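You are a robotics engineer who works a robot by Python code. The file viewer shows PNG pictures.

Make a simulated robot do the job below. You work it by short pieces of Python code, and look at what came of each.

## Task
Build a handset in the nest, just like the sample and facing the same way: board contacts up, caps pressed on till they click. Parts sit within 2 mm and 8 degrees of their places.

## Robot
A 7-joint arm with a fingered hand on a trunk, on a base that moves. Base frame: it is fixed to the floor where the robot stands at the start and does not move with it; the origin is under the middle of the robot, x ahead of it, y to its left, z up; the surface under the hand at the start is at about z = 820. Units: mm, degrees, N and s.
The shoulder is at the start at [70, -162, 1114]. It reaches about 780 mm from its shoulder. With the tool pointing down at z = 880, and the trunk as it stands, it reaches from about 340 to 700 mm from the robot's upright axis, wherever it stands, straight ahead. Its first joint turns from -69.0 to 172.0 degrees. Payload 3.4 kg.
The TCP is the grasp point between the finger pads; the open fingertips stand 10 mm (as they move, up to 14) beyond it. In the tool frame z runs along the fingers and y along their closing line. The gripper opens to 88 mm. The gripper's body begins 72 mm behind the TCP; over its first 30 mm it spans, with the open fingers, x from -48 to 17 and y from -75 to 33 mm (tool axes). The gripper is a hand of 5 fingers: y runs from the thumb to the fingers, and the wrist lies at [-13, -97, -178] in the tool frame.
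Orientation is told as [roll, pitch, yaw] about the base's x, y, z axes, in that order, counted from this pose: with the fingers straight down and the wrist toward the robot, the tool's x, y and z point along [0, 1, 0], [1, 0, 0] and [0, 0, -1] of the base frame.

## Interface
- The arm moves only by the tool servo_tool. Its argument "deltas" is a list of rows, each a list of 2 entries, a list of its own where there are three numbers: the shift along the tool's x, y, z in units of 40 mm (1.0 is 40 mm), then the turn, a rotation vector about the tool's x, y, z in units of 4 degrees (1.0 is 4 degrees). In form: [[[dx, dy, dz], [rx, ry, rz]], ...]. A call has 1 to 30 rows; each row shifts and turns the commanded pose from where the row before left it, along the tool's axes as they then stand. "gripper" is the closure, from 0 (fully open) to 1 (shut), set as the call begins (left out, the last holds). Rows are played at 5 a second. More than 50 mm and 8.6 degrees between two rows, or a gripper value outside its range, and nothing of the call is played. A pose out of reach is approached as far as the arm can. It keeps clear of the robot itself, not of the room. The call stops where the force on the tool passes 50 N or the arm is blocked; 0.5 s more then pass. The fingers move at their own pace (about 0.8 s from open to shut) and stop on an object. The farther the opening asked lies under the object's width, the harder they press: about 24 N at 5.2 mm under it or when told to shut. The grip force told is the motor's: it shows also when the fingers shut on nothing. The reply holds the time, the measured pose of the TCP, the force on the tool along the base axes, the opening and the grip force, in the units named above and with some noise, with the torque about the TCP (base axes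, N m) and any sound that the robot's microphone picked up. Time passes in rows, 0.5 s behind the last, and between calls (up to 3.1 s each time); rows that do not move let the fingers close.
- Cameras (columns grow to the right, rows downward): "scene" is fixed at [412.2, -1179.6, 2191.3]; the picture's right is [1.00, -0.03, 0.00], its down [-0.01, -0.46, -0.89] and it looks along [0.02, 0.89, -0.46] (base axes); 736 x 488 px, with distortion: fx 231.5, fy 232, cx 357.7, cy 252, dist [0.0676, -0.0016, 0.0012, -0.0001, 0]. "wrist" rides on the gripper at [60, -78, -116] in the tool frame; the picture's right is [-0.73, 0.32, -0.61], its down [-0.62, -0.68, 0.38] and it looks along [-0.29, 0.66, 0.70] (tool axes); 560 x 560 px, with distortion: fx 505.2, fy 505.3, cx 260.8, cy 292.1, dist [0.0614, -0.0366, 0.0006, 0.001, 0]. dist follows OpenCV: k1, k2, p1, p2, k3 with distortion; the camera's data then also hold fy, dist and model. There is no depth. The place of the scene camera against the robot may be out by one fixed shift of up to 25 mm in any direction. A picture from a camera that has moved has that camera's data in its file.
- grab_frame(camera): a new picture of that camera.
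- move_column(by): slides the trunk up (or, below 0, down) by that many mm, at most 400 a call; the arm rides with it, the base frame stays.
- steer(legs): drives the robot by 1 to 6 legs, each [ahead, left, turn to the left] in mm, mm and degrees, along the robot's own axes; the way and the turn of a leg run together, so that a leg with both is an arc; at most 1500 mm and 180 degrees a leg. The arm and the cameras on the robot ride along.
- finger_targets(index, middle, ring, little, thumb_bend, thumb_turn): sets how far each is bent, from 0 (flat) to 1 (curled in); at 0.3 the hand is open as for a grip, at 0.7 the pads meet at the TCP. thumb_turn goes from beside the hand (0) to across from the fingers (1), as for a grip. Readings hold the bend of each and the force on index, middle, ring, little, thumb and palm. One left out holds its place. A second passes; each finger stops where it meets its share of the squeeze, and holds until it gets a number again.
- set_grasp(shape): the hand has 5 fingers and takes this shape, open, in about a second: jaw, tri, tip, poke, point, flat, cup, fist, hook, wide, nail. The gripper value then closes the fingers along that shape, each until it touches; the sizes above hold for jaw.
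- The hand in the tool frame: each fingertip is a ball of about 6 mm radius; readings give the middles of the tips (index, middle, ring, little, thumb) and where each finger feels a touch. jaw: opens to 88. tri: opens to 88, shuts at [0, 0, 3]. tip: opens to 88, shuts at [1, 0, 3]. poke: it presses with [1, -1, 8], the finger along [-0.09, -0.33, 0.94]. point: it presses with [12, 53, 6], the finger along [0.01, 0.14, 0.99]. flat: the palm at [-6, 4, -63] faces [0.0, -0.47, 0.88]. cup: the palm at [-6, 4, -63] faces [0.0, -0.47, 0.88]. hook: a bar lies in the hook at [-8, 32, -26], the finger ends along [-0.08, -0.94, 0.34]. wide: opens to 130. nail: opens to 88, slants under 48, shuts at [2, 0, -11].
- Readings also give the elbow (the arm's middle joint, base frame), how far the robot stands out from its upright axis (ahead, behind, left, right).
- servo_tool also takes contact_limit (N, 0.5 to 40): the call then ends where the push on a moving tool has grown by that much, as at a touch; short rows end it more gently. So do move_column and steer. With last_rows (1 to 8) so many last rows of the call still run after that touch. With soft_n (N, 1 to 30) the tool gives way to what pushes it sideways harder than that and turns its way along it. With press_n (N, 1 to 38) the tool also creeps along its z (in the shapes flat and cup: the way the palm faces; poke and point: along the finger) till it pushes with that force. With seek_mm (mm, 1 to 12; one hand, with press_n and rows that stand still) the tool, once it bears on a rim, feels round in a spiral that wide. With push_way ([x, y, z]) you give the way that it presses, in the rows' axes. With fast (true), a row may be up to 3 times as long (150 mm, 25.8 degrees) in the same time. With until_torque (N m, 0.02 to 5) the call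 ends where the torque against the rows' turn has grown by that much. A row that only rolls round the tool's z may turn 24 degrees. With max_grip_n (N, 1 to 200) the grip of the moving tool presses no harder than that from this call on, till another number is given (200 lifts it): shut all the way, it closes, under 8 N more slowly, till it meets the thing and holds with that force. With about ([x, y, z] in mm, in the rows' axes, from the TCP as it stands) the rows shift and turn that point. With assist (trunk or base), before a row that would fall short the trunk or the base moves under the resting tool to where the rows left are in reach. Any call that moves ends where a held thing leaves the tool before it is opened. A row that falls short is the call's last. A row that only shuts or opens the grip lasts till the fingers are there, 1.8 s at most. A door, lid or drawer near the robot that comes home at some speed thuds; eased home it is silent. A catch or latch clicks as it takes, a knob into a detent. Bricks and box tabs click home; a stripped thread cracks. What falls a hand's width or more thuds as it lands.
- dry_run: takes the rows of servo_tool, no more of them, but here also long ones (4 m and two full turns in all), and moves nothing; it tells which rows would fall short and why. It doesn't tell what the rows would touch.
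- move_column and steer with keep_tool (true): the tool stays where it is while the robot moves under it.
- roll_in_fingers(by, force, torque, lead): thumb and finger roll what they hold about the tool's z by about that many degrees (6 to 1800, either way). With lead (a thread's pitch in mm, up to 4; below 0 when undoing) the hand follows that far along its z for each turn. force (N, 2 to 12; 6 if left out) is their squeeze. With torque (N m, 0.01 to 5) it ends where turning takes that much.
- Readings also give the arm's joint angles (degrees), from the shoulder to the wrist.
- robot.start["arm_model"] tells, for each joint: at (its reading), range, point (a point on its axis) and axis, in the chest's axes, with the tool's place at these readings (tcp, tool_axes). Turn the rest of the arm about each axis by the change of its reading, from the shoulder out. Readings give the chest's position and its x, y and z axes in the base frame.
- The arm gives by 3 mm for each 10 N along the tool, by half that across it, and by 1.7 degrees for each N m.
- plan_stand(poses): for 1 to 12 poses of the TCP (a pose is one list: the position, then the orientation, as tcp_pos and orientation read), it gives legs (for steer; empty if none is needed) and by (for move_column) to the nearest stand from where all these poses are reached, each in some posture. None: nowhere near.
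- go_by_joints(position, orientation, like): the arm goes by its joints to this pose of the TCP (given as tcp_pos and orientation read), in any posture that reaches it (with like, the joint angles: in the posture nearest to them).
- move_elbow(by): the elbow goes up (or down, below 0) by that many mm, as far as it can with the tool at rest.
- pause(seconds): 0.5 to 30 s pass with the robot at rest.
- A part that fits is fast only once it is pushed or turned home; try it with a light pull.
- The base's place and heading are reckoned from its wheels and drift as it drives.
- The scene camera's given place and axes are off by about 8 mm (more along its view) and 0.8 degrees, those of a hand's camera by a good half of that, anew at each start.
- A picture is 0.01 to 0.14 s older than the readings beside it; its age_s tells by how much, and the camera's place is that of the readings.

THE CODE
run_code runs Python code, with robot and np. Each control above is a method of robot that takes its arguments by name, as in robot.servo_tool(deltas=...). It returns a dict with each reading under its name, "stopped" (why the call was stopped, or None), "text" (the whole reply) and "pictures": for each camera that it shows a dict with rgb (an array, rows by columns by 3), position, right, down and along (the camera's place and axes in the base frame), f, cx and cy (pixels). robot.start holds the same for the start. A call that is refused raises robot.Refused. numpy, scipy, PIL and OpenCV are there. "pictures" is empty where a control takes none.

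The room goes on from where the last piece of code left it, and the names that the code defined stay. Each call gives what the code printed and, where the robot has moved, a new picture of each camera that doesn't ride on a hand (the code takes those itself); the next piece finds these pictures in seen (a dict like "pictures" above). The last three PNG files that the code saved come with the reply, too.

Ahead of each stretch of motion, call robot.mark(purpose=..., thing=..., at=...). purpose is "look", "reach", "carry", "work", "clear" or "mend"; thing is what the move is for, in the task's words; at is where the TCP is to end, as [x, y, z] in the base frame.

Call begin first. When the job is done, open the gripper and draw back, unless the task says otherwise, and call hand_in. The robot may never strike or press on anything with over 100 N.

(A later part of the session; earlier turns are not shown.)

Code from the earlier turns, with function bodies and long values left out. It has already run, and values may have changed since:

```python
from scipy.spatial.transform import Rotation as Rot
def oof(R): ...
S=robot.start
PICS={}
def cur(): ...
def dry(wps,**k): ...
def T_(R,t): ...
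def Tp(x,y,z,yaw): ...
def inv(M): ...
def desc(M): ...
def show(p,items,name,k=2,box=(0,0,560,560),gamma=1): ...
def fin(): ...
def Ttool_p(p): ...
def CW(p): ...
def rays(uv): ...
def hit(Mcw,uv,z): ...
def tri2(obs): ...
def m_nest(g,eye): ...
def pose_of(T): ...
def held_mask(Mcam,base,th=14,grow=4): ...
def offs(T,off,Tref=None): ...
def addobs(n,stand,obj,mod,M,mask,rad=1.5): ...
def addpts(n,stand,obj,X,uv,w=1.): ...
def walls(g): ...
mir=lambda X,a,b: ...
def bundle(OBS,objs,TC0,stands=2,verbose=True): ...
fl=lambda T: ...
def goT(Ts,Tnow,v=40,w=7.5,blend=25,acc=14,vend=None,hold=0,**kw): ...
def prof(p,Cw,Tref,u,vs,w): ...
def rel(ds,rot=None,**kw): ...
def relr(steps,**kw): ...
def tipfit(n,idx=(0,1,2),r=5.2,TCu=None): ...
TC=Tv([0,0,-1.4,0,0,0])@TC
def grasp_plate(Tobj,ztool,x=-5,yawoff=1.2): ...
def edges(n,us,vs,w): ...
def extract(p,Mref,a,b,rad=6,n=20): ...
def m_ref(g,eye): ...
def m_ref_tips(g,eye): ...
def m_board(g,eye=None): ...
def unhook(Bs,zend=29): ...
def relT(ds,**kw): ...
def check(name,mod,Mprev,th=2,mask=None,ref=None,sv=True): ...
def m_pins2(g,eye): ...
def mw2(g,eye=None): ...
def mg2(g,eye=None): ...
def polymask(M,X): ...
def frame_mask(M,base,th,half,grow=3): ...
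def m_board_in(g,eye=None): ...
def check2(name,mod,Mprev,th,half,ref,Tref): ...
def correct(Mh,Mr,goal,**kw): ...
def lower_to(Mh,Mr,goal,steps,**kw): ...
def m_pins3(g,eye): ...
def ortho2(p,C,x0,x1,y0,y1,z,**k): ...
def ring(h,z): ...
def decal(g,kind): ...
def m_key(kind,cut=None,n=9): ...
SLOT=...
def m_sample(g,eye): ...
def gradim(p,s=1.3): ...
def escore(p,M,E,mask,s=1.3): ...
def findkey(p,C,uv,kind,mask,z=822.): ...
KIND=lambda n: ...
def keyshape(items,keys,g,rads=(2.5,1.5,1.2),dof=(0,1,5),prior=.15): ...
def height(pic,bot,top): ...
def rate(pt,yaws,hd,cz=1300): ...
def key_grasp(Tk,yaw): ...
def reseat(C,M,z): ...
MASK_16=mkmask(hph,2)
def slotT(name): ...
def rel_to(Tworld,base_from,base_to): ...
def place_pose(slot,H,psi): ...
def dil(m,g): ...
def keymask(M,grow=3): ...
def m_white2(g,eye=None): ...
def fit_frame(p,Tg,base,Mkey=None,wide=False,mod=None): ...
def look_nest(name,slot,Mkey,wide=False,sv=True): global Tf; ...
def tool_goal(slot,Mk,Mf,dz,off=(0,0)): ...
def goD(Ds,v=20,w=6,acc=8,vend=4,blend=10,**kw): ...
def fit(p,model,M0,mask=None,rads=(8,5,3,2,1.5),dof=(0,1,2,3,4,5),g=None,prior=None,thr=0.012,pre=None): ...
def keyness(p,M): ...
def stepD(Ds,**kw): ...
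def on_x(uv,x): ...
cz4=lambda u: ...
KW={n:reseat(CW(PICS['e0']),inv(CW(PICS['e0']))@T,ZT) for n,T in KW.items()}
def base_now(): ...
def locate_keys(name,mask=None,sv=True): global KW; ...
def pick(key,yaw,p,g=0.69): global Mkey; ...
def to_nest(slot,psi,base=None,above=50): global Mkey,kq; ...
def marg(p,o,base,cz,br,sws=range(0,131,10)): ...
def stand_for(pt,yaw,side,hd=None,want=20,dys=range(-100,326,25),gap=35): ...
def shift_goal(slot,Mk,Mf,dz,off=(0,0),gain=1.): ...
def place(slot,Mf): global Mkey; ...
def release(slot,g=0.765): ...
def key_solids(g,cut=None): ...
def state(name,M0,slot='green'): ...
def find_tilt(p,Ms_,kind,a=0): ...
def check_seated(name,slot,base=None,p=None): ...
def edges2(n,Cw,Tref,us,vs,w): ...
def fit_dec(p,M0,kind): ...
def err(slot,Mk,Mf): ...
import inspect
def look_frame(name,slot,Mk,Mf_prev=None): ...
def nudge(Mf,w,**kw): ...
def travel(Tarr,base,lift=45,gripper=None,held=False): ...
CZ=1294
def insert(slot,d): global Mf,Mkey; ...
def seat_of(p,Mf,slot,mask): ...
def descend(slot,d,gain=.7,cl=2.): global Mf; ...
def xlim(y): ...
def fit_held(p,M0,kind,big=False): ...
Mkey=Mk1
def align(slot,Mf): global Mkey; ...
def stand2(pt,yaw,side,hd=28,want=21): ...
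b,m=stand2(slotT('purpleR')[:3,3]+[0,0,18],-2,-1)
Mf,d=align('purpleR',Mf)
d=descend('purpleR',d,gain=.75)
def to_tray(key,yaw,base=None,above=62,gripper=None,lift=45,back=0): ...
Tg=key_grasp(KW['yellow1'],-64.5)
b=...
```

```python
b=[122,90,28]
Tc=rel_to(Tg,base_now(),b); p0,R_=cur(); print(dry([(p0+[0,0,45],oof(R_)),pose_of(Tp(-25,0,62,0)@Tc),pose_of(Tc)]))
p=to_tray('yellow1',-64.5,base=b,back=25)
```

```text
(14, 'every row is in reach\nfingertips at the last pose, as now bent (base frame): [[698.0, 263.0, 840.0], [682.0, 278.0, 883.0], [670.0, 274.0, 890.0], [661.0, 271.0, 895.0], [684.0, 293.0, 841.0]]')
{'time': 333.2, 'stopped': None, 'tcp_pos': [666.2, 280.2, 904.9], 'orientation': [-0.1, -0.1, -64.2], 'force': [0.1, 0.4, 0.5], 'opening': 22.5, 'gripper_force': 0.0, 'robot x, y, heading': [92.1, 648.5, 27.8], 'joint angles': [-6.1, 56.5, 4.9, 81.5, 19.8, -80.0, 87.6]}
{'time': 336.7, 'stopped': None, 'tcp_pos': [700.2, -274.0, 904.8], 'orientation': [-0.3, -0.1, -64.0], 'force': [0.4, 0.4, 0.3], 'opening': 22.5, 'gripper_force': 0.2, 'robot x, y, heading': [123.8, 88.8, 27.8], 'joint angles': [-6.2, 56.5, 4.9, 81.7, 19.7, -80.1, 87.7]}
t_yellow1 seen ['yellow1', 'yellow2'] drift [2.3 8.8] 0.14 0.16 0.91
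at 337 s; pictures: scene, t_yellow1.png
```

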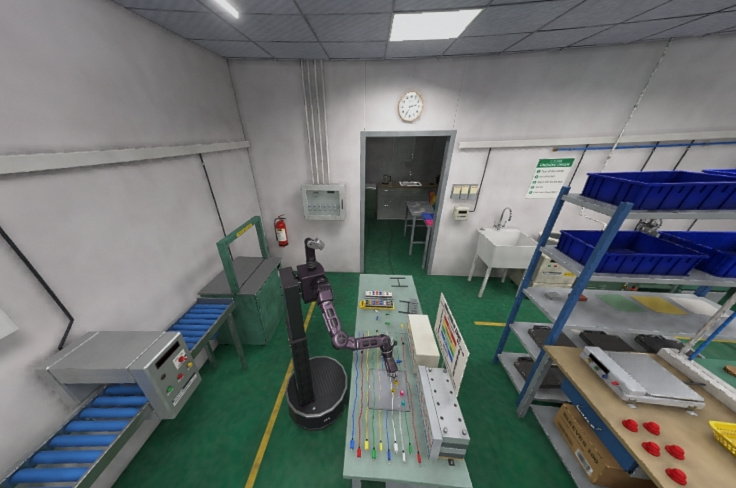

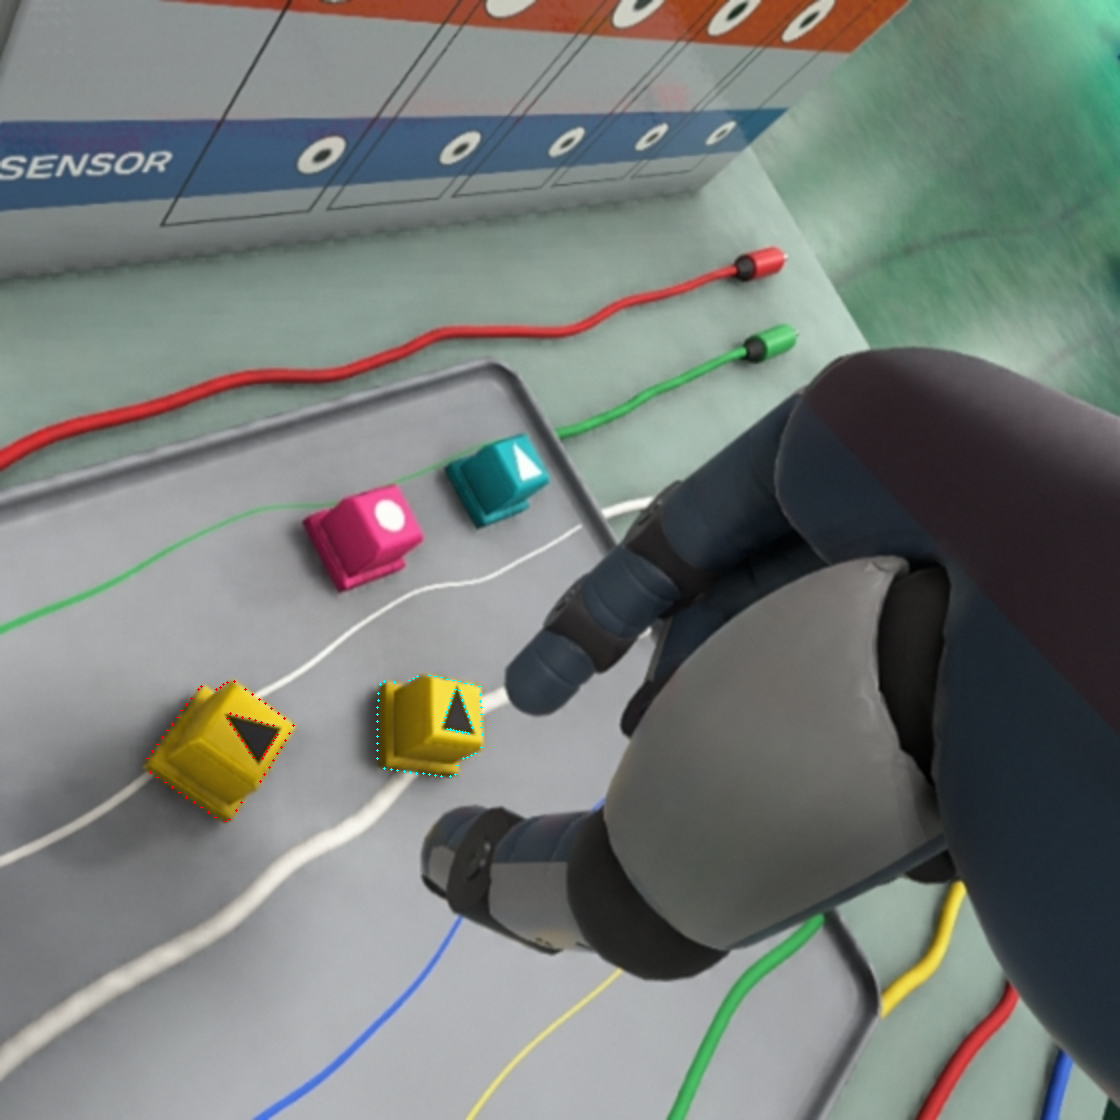

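```python
pick('yellow1',-64.5,p)
```

```text
yellow1 [ 725.27 -270.27  822.7     0.      0.     26.52] 0.187 0.86 70
{'time': 338.5, 'stopped': None, 'tcp_pos': [724.7, -271.6, 839.6], 'orientation': [0.0, 0.0, -63.6], 'force': [-0.5, -0.2, -0.4], 'opening': 28.1, 'gripper_force': 0.0, 'robot x, y, heading': [123.8, 88.8, 27.8], 'joint angles': [7.5, 48.9, -4.0, 61.2, 12.8, -67.7, 84.4]}
  off [ 0.3  -0.72 -1.13] 0.136 0.93
{'time': 340.0, 'stopped': None, 'tcp_pos': [724.7, -271.6, 839.5], 'orientation': [0.0, 0.0, -63.6], 'force': [-0.2, -0.6, -0.5], 'opening': 14.7, 'gripper_force': 5.1, 'robot x, y, heading': [123.8, 88.8, 27.8], 'joint angles': [7.5, 48.9, -4.0, 61.2, 12.8, -67.7, 84.4]}
tips [[0.4, 11.1, 3.0], [-8.2, -3.1, -44.2], [-21.2, -6.0, -50.7], [-29.9, -7.2, -55.0], [-0.1, -13.7, 2.5]] ff [4.2, 0.0, 0.0, 0.1, 4.2, 0.1] tq [0.01, 0.0, 0.01]
  held [  0.87  -0.04  17.05 178.74  -0.09  -1.45] 0.088 0.98 48 [[0.7, 6.5, 2.7], None, None, None, [0.0, -8.8, 1.7]]
at 340 s; pictures: scene, h_yellow1.png
```

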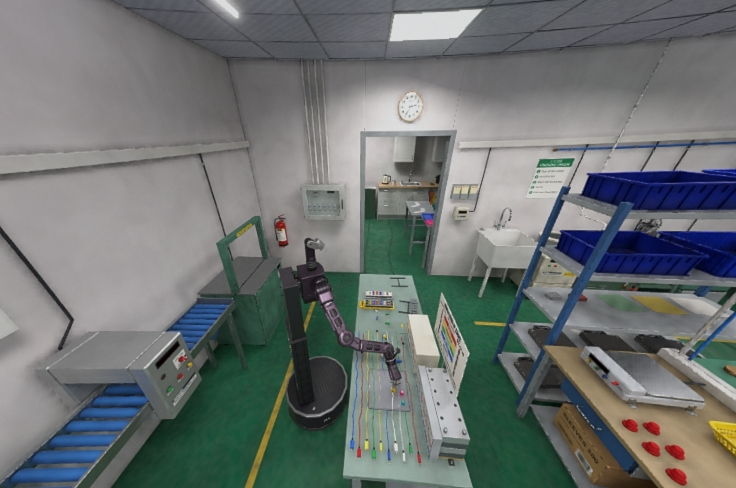

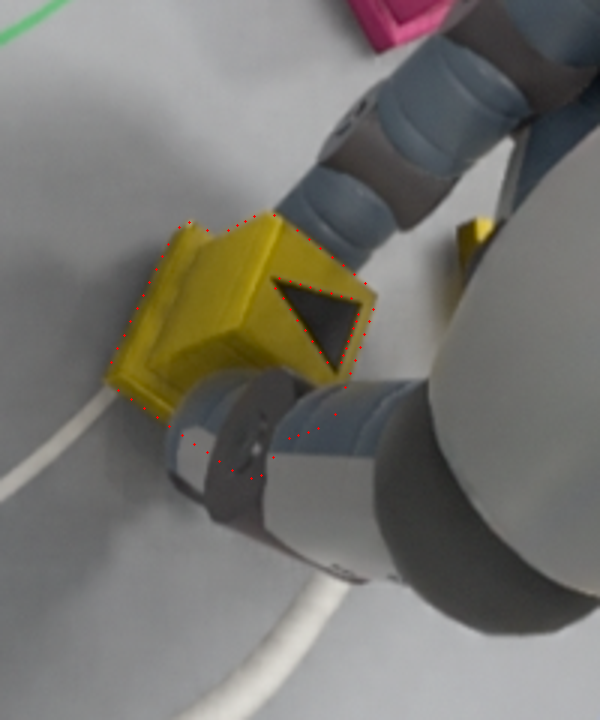

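```python
b,m=stand2(slotT('yellowR')[:3,3]+[0,0,18],90,-1); print(np.round(b),m)
Mf=to_nest('yellowR',90,base=b)
```

```text
[141. 435.  28.] 24
{'time': 345.5, 'stopped': None, 'tcp_pos': [543.3, 189.6, 914.4], 'orientation': [-0.3, -0.1, 88.2], 'force': [0.5, -0.2, -0.3], 'opening': 12.6, 'gripper_force': 5.0, 'robot x, y, heading': [123.8, 88.8, 27.8], 'joint angles': [27.2, 47.3, -50.4, 110.5, 58.9, -54.6, -14.9]}
{'time': 348.1, 'stopped': None, 'tcp_pos': [562.0, 530.1, 914.4], 'orientation': [-0.2, 0.0, 88.3], 'force': [1.0, 0.9, -0.6], 'opening': 12.6, 'gripper_force': 4.9, 'robot x, y, heading': [145.2, 427.0, 28.1], 'joint angles': [27.1, 47.4, -50.3, 110.6, 58.9, -54.6, -14.8]}
tips [[0.3, 10.6, 2.5], [-7.0, -2.1, -47.6], [-21.2, -3.7, -54.4], [-30.0, -4.9, -57.9], [-0.1, -12.8, 2.3]] ff [3.7, 0.0, 0.1, 0.1, 3.8, 0.0] tq [-0.01, -0.01, 0.0]
n_yellowR key in tool [   1.07   -0.23   17.03 -179.54   -0.35    0.16] 0.072 1.0 50 | frame [640.85 549.74 851.95   0.04  -0.11   0.16] 0.053 1.0 195
   key in pocket (u,v,z,r,p,y) [-0.35 -6.53 51.13 -0.52 -0.39 -2.  ]
at 348 s; pictures: scene, n_yellowR.png
```

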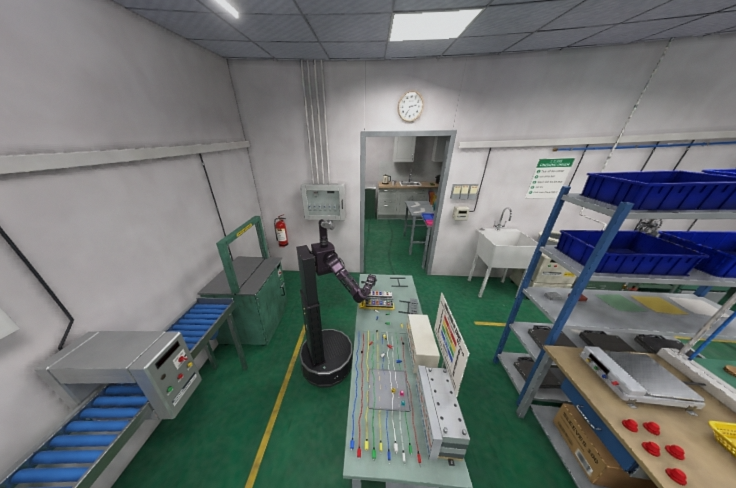

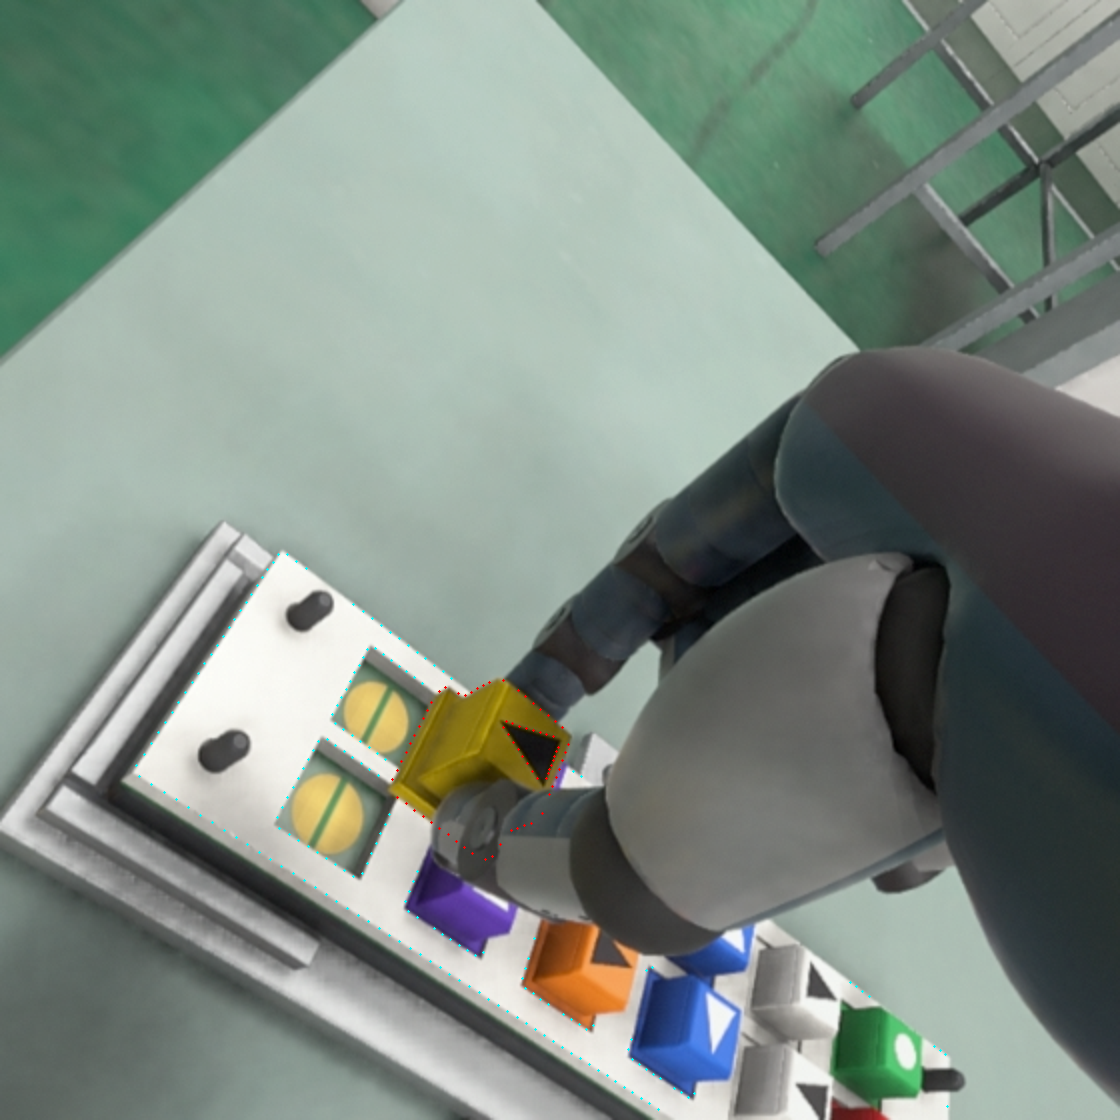

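```python
Mf,d=align('yellowR',Mf)
d=descend('yellowR',d,gain=.6)
if d[2]<1.6 and not S['stopped']: release('yellowR')
```

```text
{'time': 349.6, 'stopped': None, 'tcp_pos': [562.3, 537.3, 873.9], 'orientation': [0.0, -0.6, 90.2], 'force': [0.2, -0.2, 0.3], 'opening': 12.5, 'gripper_force': 5.1, 'robot x, y, heading': [145.2, 427.1, 28.1], 'joint angles': [25.7, 44.1, -52.5, 102.6, 60.1, -49.5, -22.2]}
p_yellowR key in tool [   1.13   -0.21   17.03 -179.55   -0.11    0.36] 0.058 1.0 50 | frame [639.65 550.43 851.96   0.01  -0.02   0.24] 0.053 0.93 136
   key in pocket (u,v,z,r,p,y) [ 0.99 -0.24 11.34  0.09 -0.01 -0.45]
   foot [ 0.99 -0.24 11.34] with the earlier fit [ 1.04 -0.25 11.34]
{'time': 351.9, 'stopped': "stopped in row 9: the force on the tool changed by as much as was asked; the commanded pose now lies on the row's line, as far along as the tool got", 'tcp_pos': [562.1, 538.2, 865.0], 'orientation': [0.1, -0.6, 90.1], 'force': [-0.8, -1.1, -0.6], 'opening': 11.3, 'gripper_force': 4.9, 'robot x, y, heading': [145.2, 427.1, 28.1], 'joint angles': [25.4, 43.4, -52.9, 100.9, 60.4, -48.4, -23.7]}
tips [[0.4, 8.3, 3.4], [-7.0, -2.1, -47.6], [-22.1, -3.8, -54.1], [-30.3, -4.3, -58.6], [0.3, -9.1, 1.7]] ff [2.7, 0.1, 0.0, 0.1, 2.8, 0.0] tq [-0.01, 0.0, 0.0]
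i_yellowR frame [639.79 549.95 851.92  -0.    -0.03   0.13] 0.075 0.96 115 foot [0.68 0.76 2.29]
  key in tool [   1.13   -0.21   17.03 -179.55   -0.11    0.36] -> [   0.05   -0.33   17.03 -179.55   -0.12    1.35] foot [1.76 0.65 2.29]
at 352 s; pictures: scene, i_yellowR.png
```

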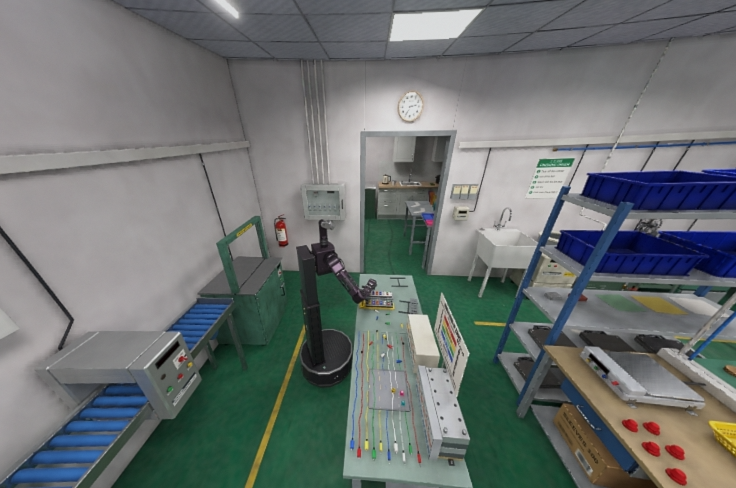

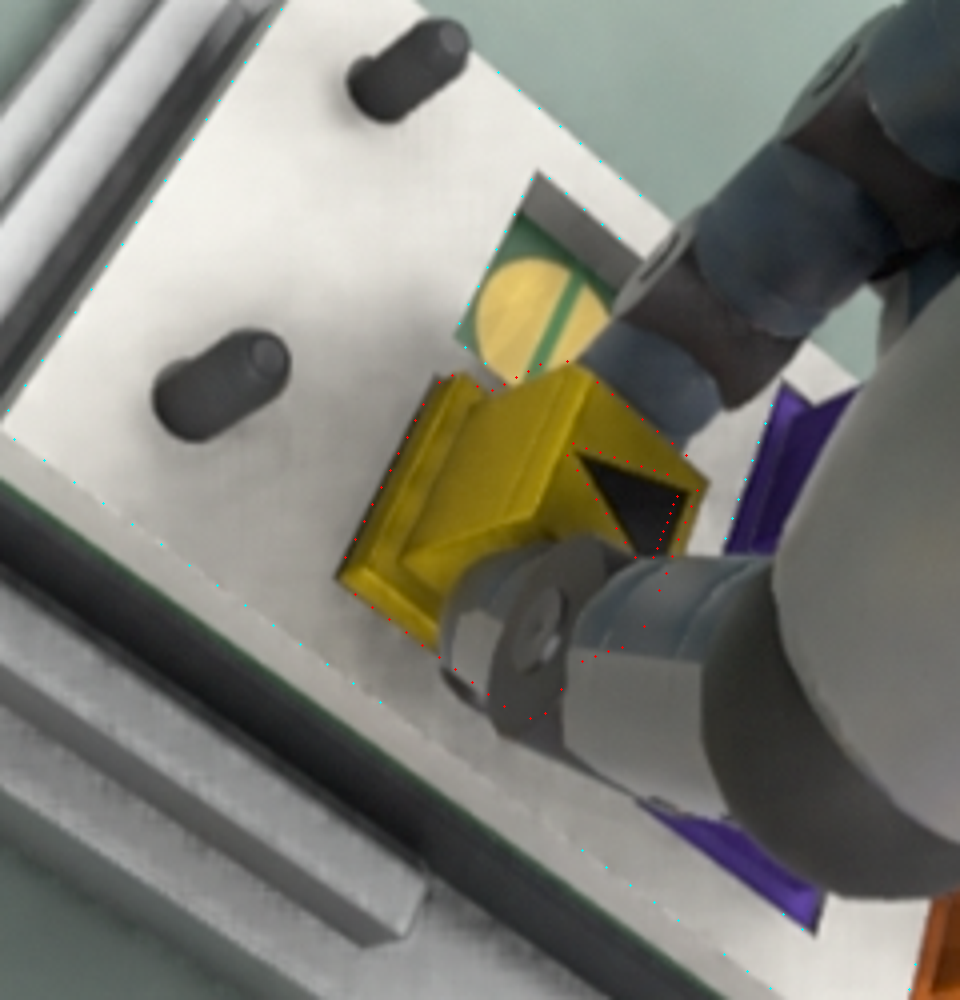

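```python
p=PICS['i_yellowR']; u,v,a=SLOT['yellowR']; Ms_=Mf@Tp(u,v,-6,0)
for ry in (0,4,-4):
  for dzz in (0,-1.5):
    M0=inv(TC)@Tp(0,0,3+dzz,0)@T_(Rot.from_euler('y',ry,degrees=True).as_matrix(),[0,0,0])@Tp(0,0,-3,0)@TC@Mkey
    Mk,ik_=fit(p,m_key('^',cut=3.5),M0,MASK_16,rads=(3,2,1.5,1.2),prior=[1,1,1,3,3,2],thr=.006)
    print(ry,dzz,desc(TC@Mk),'pocket',desc(inv(Ms_)@Mk@Tp(0,0,0,-a)),ik_['mad'],ik_['inl'],ik_['n'])
show(p,[(Mk,m_key('^'))],'dbg',k=7,box=(175,320,305,450),gamma=.7)
```

```text
0 0 [   2.44   -1.98   15.3  -178.43    4.66   -0.69] pocket [-0.63 -1.02  4.01 -0.94  4.79  0.8 ] 0.107 0.9 41
0 -1.5 [  0.24   0.31  17.09 178.9    0.52  -0.57] pocket [1.57 1.29 2.23 1.73 0.65 0.64] 0.198 0.85 39
4 0 [   2.53   -2.06   15.2  -178.41    4.78   -0.66] pocket [-0.72 -1.1   4.1  -0.96  4.91  0.77] 0.114 0.9 41
4 -1.5 [  0.33   0.55  16.83 177.78   0.35  -1.11] pocket [1.48 1.53 2.5  2.85 0.47 1.18] 0.195 0.85 39
-4 0 [  -1.     -0.63   17.76 -176.32   -7.89    0.55] pocket [ 2.81  0.37  1.56 -3.05 -7.75 -0.58] 0.128 0.81 27
-4 -1.5 [  0.32   0.94  16.75 176.68   0.04  -1.57] pocket [1.49 1.92 2.59 3.95 0.16 1.63] 0.155 0.86 37
at 352 s; pictures: dbg.png
```

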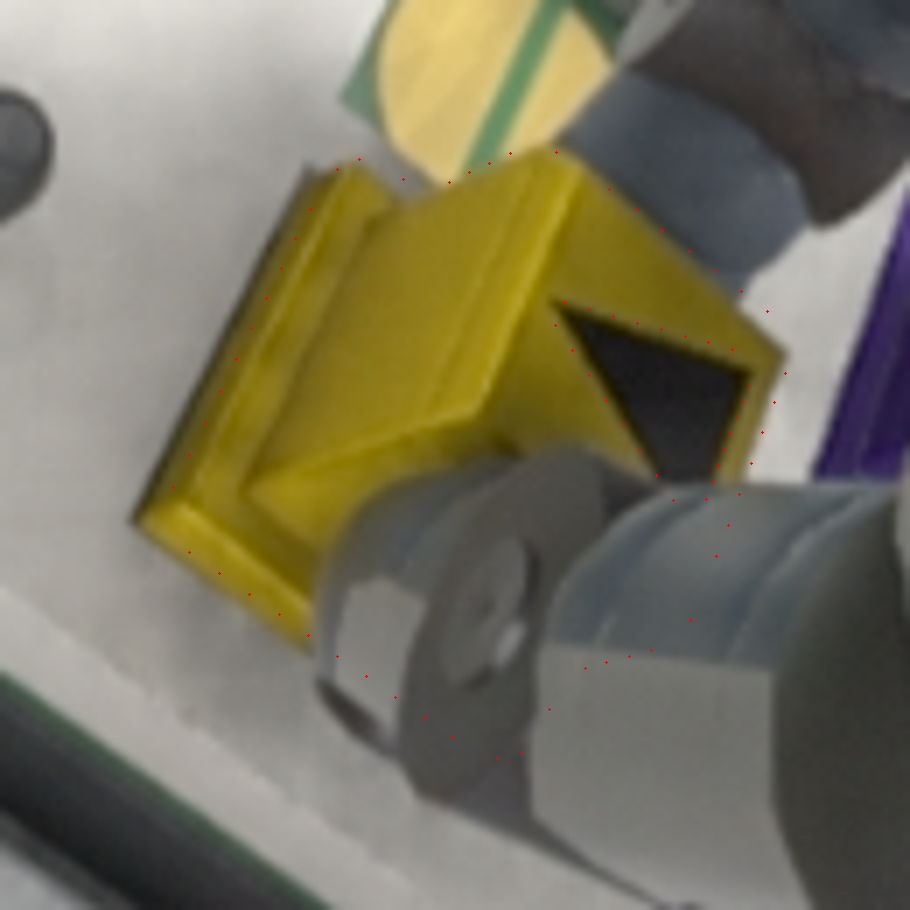

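```python
F=TC@Mf; stepD([T_(np.eye(3),F[:3,:3]@np.array(w)) for w in ([-.6,-.5,-.6],[-.6,-.5,-1.4],[-.6,-.5,-2.2])],contact_limit=3.5); fin()
Mf,d,p,inf=look_frame('i_yellowR','yellowR',Mkey)
show(p,[(Mkey,m_key('^')),(Mf,inf['E'])],'i_yellowR',k=4,box=(110,250,350,500),gamma=.8)
```

```text
{'time': 352.8, 'stopped': None, 'tcp_pos': [561.6, 537.8, 865.0], 'orientation': [-0.1, -0.8, 90.2], 'force': [1.4, 1.7, 1.0], 'opening': 9.9, 'gripper_force': 5.1, 'robot x, y, heading': [145.2, 427.1, 28.1], 'joint angles': [25.0, 43.5, -52.9, 101.1, 60.2, -48.1, -23.6]}
tips [[0.4, 8.3, 3.4], [-7.0, -2.1, -47.6], [-22.1, -3.8, -54.1], [-30.3, -4.3, -58.6], [0.3, -9.1, 1.7]] ff [3.8, 0.0, 0.0, 0.1, 2.4, 0.0] tq [-0.01, 0.0, 0.02]
i_yellowR frame [640.59 549.88 852.27   0.02  -0.06   0.17] 0.051 0.96 112 foot [-0.47  0.39  1.2 ]
at 353 s; pictures: scene, i_yellowR.png
```

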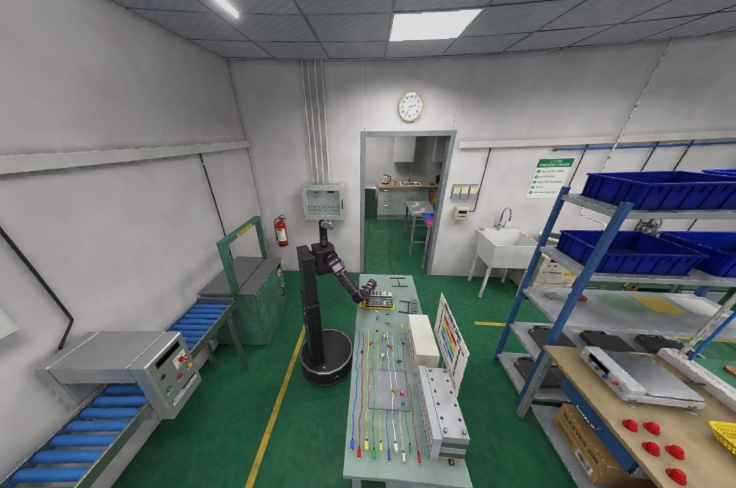

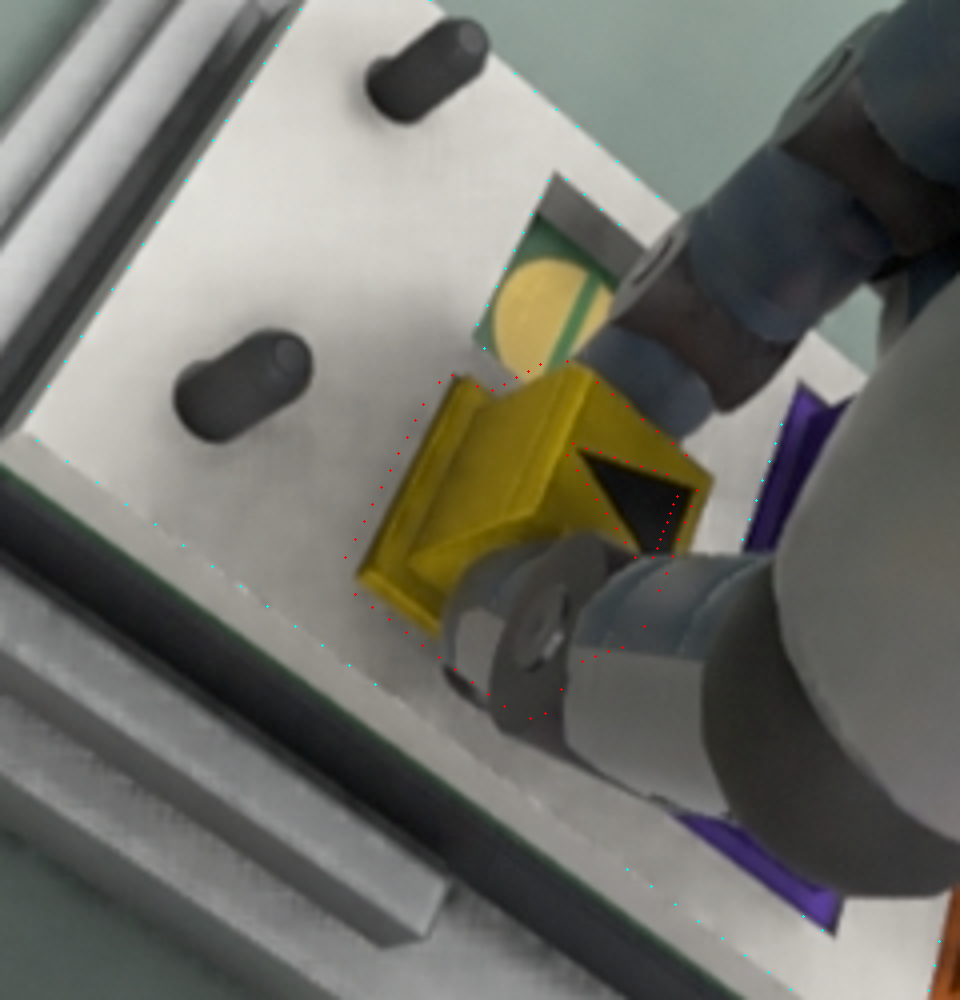

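```python
release('yellowR')
```

```text
{'time': 354.4, 'stopped': None, 'tcp_pos': [561.6, 537.3, 863.9], 'orientation': [0.1, -0.7, 90.4], 'force': [0.8, -0.3, 0.2], 'opening': 21.5, 'gripper_force': 0.0, 'robot x, y, heading': [145.2, 427.1, 28.1], 'joint angles': [25.0, 43.6, -52.9, 101.1, 60.2, -48.1, -23.6]}
tips [[-0.4, 15.6, 3.4], [-7.0, -4.2, -39.7], [-21.4, -6.1, -46.9], [-30.0, -6.5, -52.5], [0.2, -16.7, 1.4]] ff [0.0, 0.1, 0.0, 0.0, 0.0, 0.0] tq [0.0, 0.04, -0.01]
yellowR SEATED [ 0.3   0.32  0.16  0.24 -0.31  0.64] 0.088 0.93 42 frame [640.9  550.12 851.9    0.04  -0.04   0.22] 0.083
at 354 s; pictures: scene, r_yellowR.png
```

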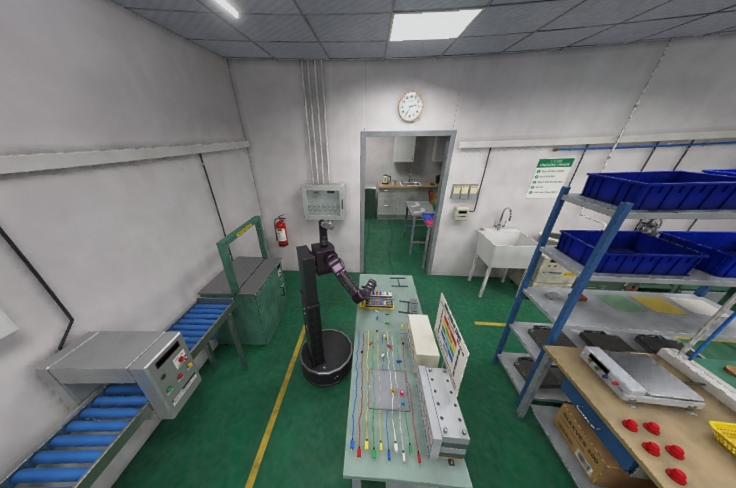

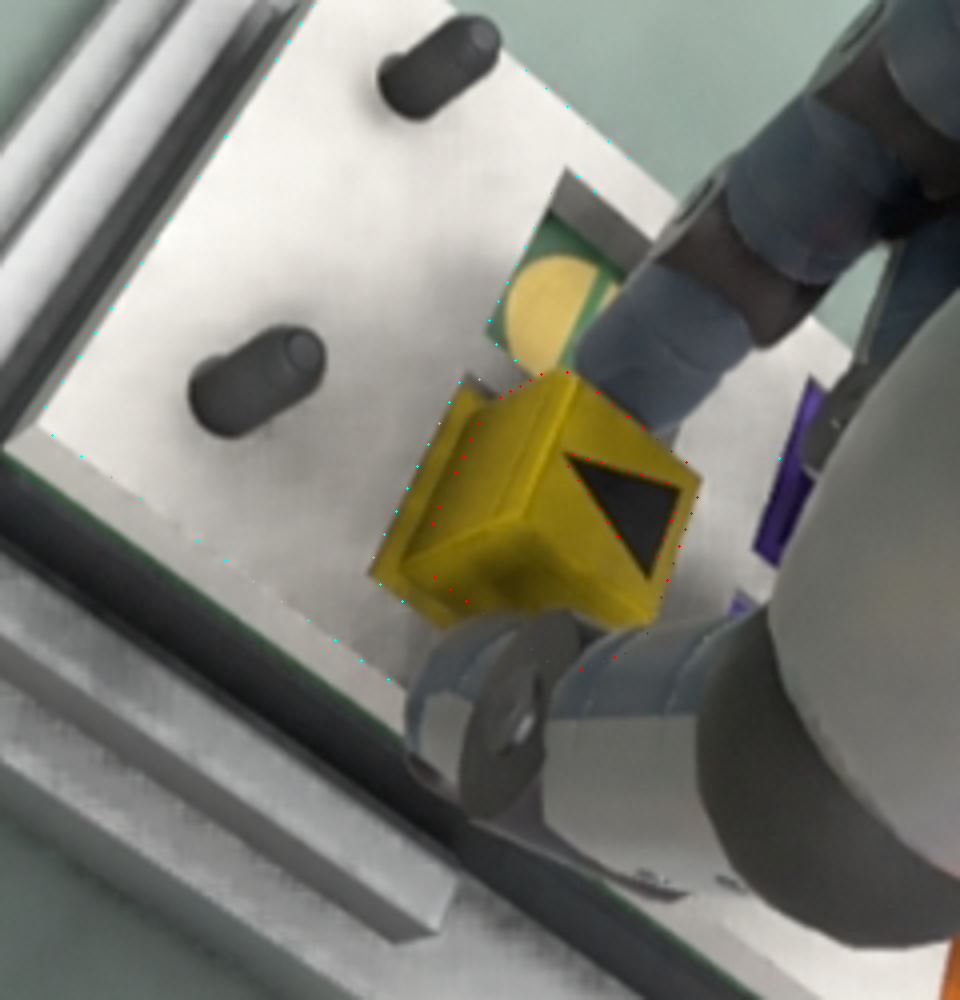

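```python
p=to_tray('yellow2',-36,back=20)
```

```text
stand [118.   7.  28.] 35
{'time': 359.3, 'stopped': None, 'tcp_pos': [711.6, 99.1, 904.0], 'orientation': [0.0, 0.1, -36.0], 'force': [0.6, 0.3, 0.1], 'opening': 21.5, 'gripper_force': 0.0, 'robot x, y, heading': [145.2, 427.1, 28.1], 'joint angles': [-21.6, 64.3, 5.3, 91.4, 26.8, -61.1, 78.1]}
{'time': 362.4, 'stopped': None, 'tcp_pos': [683.5, -325.6, 902.2], 'orientation': [0.0, 0.1, -36.3], 'force': [0.0, -0.7, -0.2], 'opening': 21.5, 'gripper_force': 0.0, 'robot x, y, heading': [120.0, 4.7, 27.7], 'joint angles': [-21.5, 64.2, 5.2, 91.4, 26.7, -61.1, 78.1]}
t_yellow2 seen ['yellow2'] drift [3.8 1.6] 0.82 0.195 0.93
at 362 s; pictures: scene, t_yellow2.png
```

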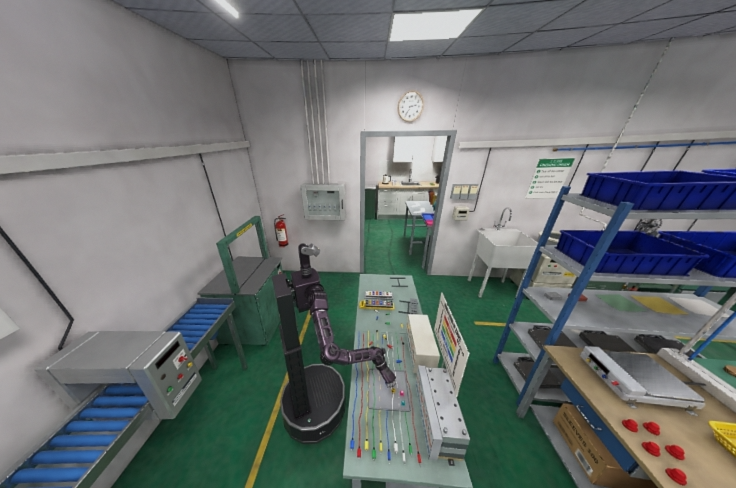

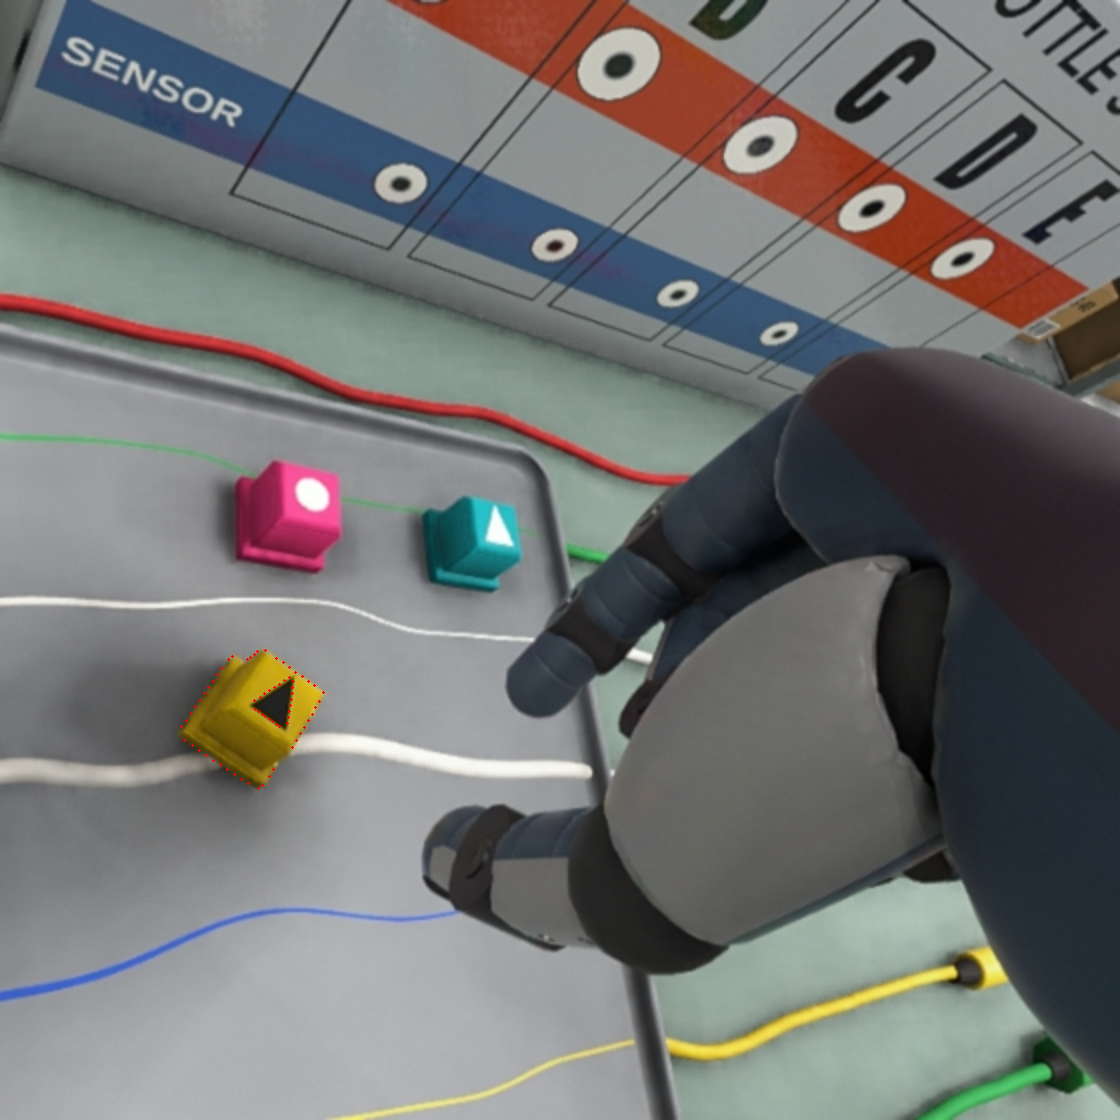

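```python
print('pink',hit(p,[312/2,494/2],842.7) if True else '')
pick('yellow2',-36,p)
```

```text
Traceback (most recent call last):
  File "code156", line 1, in <module>
    print('pink',hit(p,[312/2,494/2],842.7) if True else '')
                 ~~~^^^^^^^^^^^^^^^^^^^^^^^
  File "code26", line 15, in hit
    d=rays(uv)@Mcw[:3,:3].T; o=Mcw[:3,3]; return o+d*((z-o[2])/d[:,2])[:,None]
               ~~~^^^^^^^
KeyError: (slice(None, 3, None), slice(None, 3, None))
at 362 s; pictures: none, as the robot has not moved
```

```python
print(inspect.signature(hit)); print('pink',hit(CW(p),np.array([[156.,247.]]),842.7),desc(KW['yellow2']))
pick('yellow2',-36,p)
```

```text
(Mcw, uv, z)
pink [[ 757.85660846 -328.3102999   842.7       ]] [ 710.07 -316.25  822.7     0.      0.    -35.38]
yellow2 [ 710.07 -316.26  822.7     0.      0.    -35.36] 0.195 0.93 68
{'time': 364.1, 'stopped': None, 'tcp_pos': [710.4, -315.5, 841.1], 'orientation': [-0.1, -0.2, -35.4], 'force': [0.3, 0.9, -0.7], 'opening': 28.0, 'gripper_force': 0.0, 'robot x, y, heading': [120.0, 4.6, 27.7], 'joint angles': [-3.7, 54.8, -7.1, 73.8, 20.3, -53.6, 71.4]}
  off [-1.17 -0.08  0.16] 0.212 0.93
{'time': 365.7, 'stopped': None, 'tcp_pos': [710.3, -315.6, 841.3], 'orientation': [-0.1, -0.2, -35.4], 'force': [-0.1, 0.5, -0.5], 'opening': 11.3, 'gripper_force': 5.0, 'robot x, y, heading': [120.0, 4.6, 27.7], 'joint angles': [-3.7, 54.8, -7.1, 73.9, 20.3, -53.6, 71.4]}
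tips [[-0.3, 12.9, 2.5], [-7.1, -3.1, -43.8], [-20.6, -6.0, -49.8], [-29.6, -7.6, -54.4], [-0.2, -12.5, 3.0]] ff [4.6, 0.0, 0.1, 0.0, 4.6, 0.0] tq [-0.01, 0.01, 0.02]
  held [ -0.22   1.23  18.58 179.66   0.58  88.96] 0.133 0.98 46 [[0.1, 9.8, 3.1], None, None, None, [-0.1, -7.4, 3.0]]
at 366 s; pictures: scene, h_yellow2.png
```

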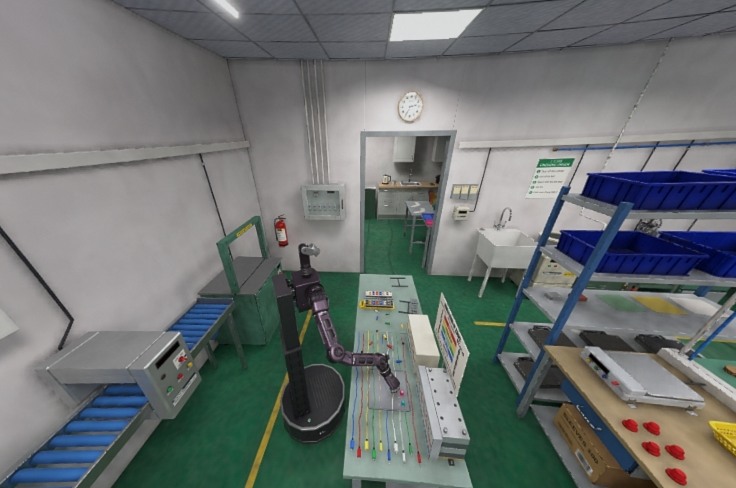

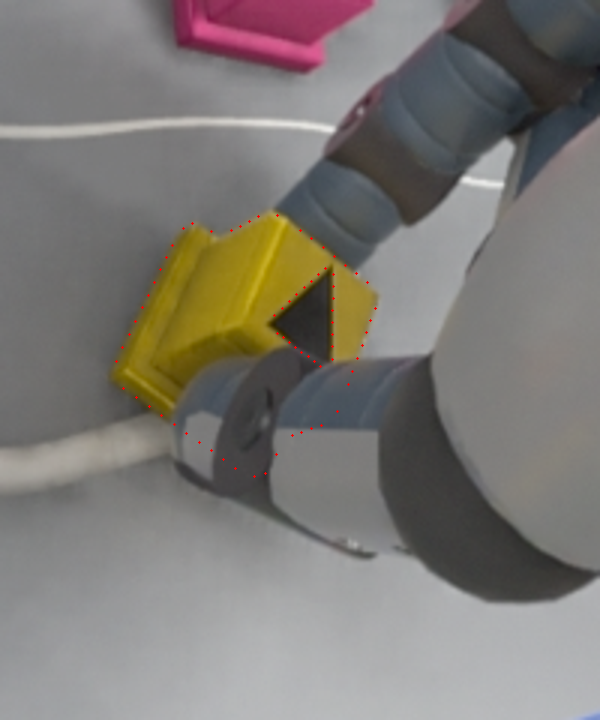

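```python
pt=slotT('yellowL')[:3,3]+[0,0,18]
out=[]
for gap in (70,100,130):
    b,m=stand_for(pt,0,-1,gap=gap,want=19); out.append((min(m,19)-(b[1]-pt[1])*.008-gap*.01,m,b))
out.sort(key=lambda o:-o[0]); print([(m,np.round(b)) for _,m,b in out]); b=out[0][2]
Mf=to_nest('yellowL',0,base=b)
```

```text
[(20, array([ 55., 662.,  28.])), (26, array([ 85., 812.,  28.])), (18, array([115., 787.,  28.]))]
{'time': 368.4, 'stopped': None, 'tcp_pos': [623.5, -98.7, 914.7], 'orientation': [0.0, 0.0, -1.0], 'force': [0.3, 0.1, 0.0], 'opening': 11.2, 'gripper_force': 5.4, 'robot x, y, heading': [120.0, 4.6, 27.7], 'joint angles': [-5.6, 56.2, -17.2, 118.7, 15.6, -72.1, 67.8]}
{'time': 372.3, 'stopped': None, 'tcp_pos': [557.4, 576.8, 915.0], 'orientation': [0.0, 0.1, -1.0], 'force': [-0.2, -0.3, -1.5], 'opening': 11.2, 'gripper_force': 4.3, 'robot x, y, heading': [47.1, 682.8, 27.7], 'joint angles': [-5.6, 56.1, -17.2, 118.5, 15.7, -71.9, 67.8]}
tips [[-0.3, 12.9, 2.5], [-7.0, -2.0, -48.2], [-20.7, -4.2, -52.5], [-30.4, -5.1, -58.2], [-0.2, -12.5, 3.0]] ff [4.6, 0.0, 0.0, 0.0, 4.5, 0.1] tq [0.04, 0.01, 0.0]
n_yellowL key in tool [  0.38   0.22  19.17 179.96  -0.52  89.83] 0.152 0.96 51 | frame [636.62 560.92 852.23  -0.03  -0.03   0.54] 0.048 1.0 219
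   key in pocket (u,v,z,r,p,y) [ 0.57  4.75 48.59  0.06  0.68 -1.41]
at 372 s; pictures: scene, n_yellowL.png
```

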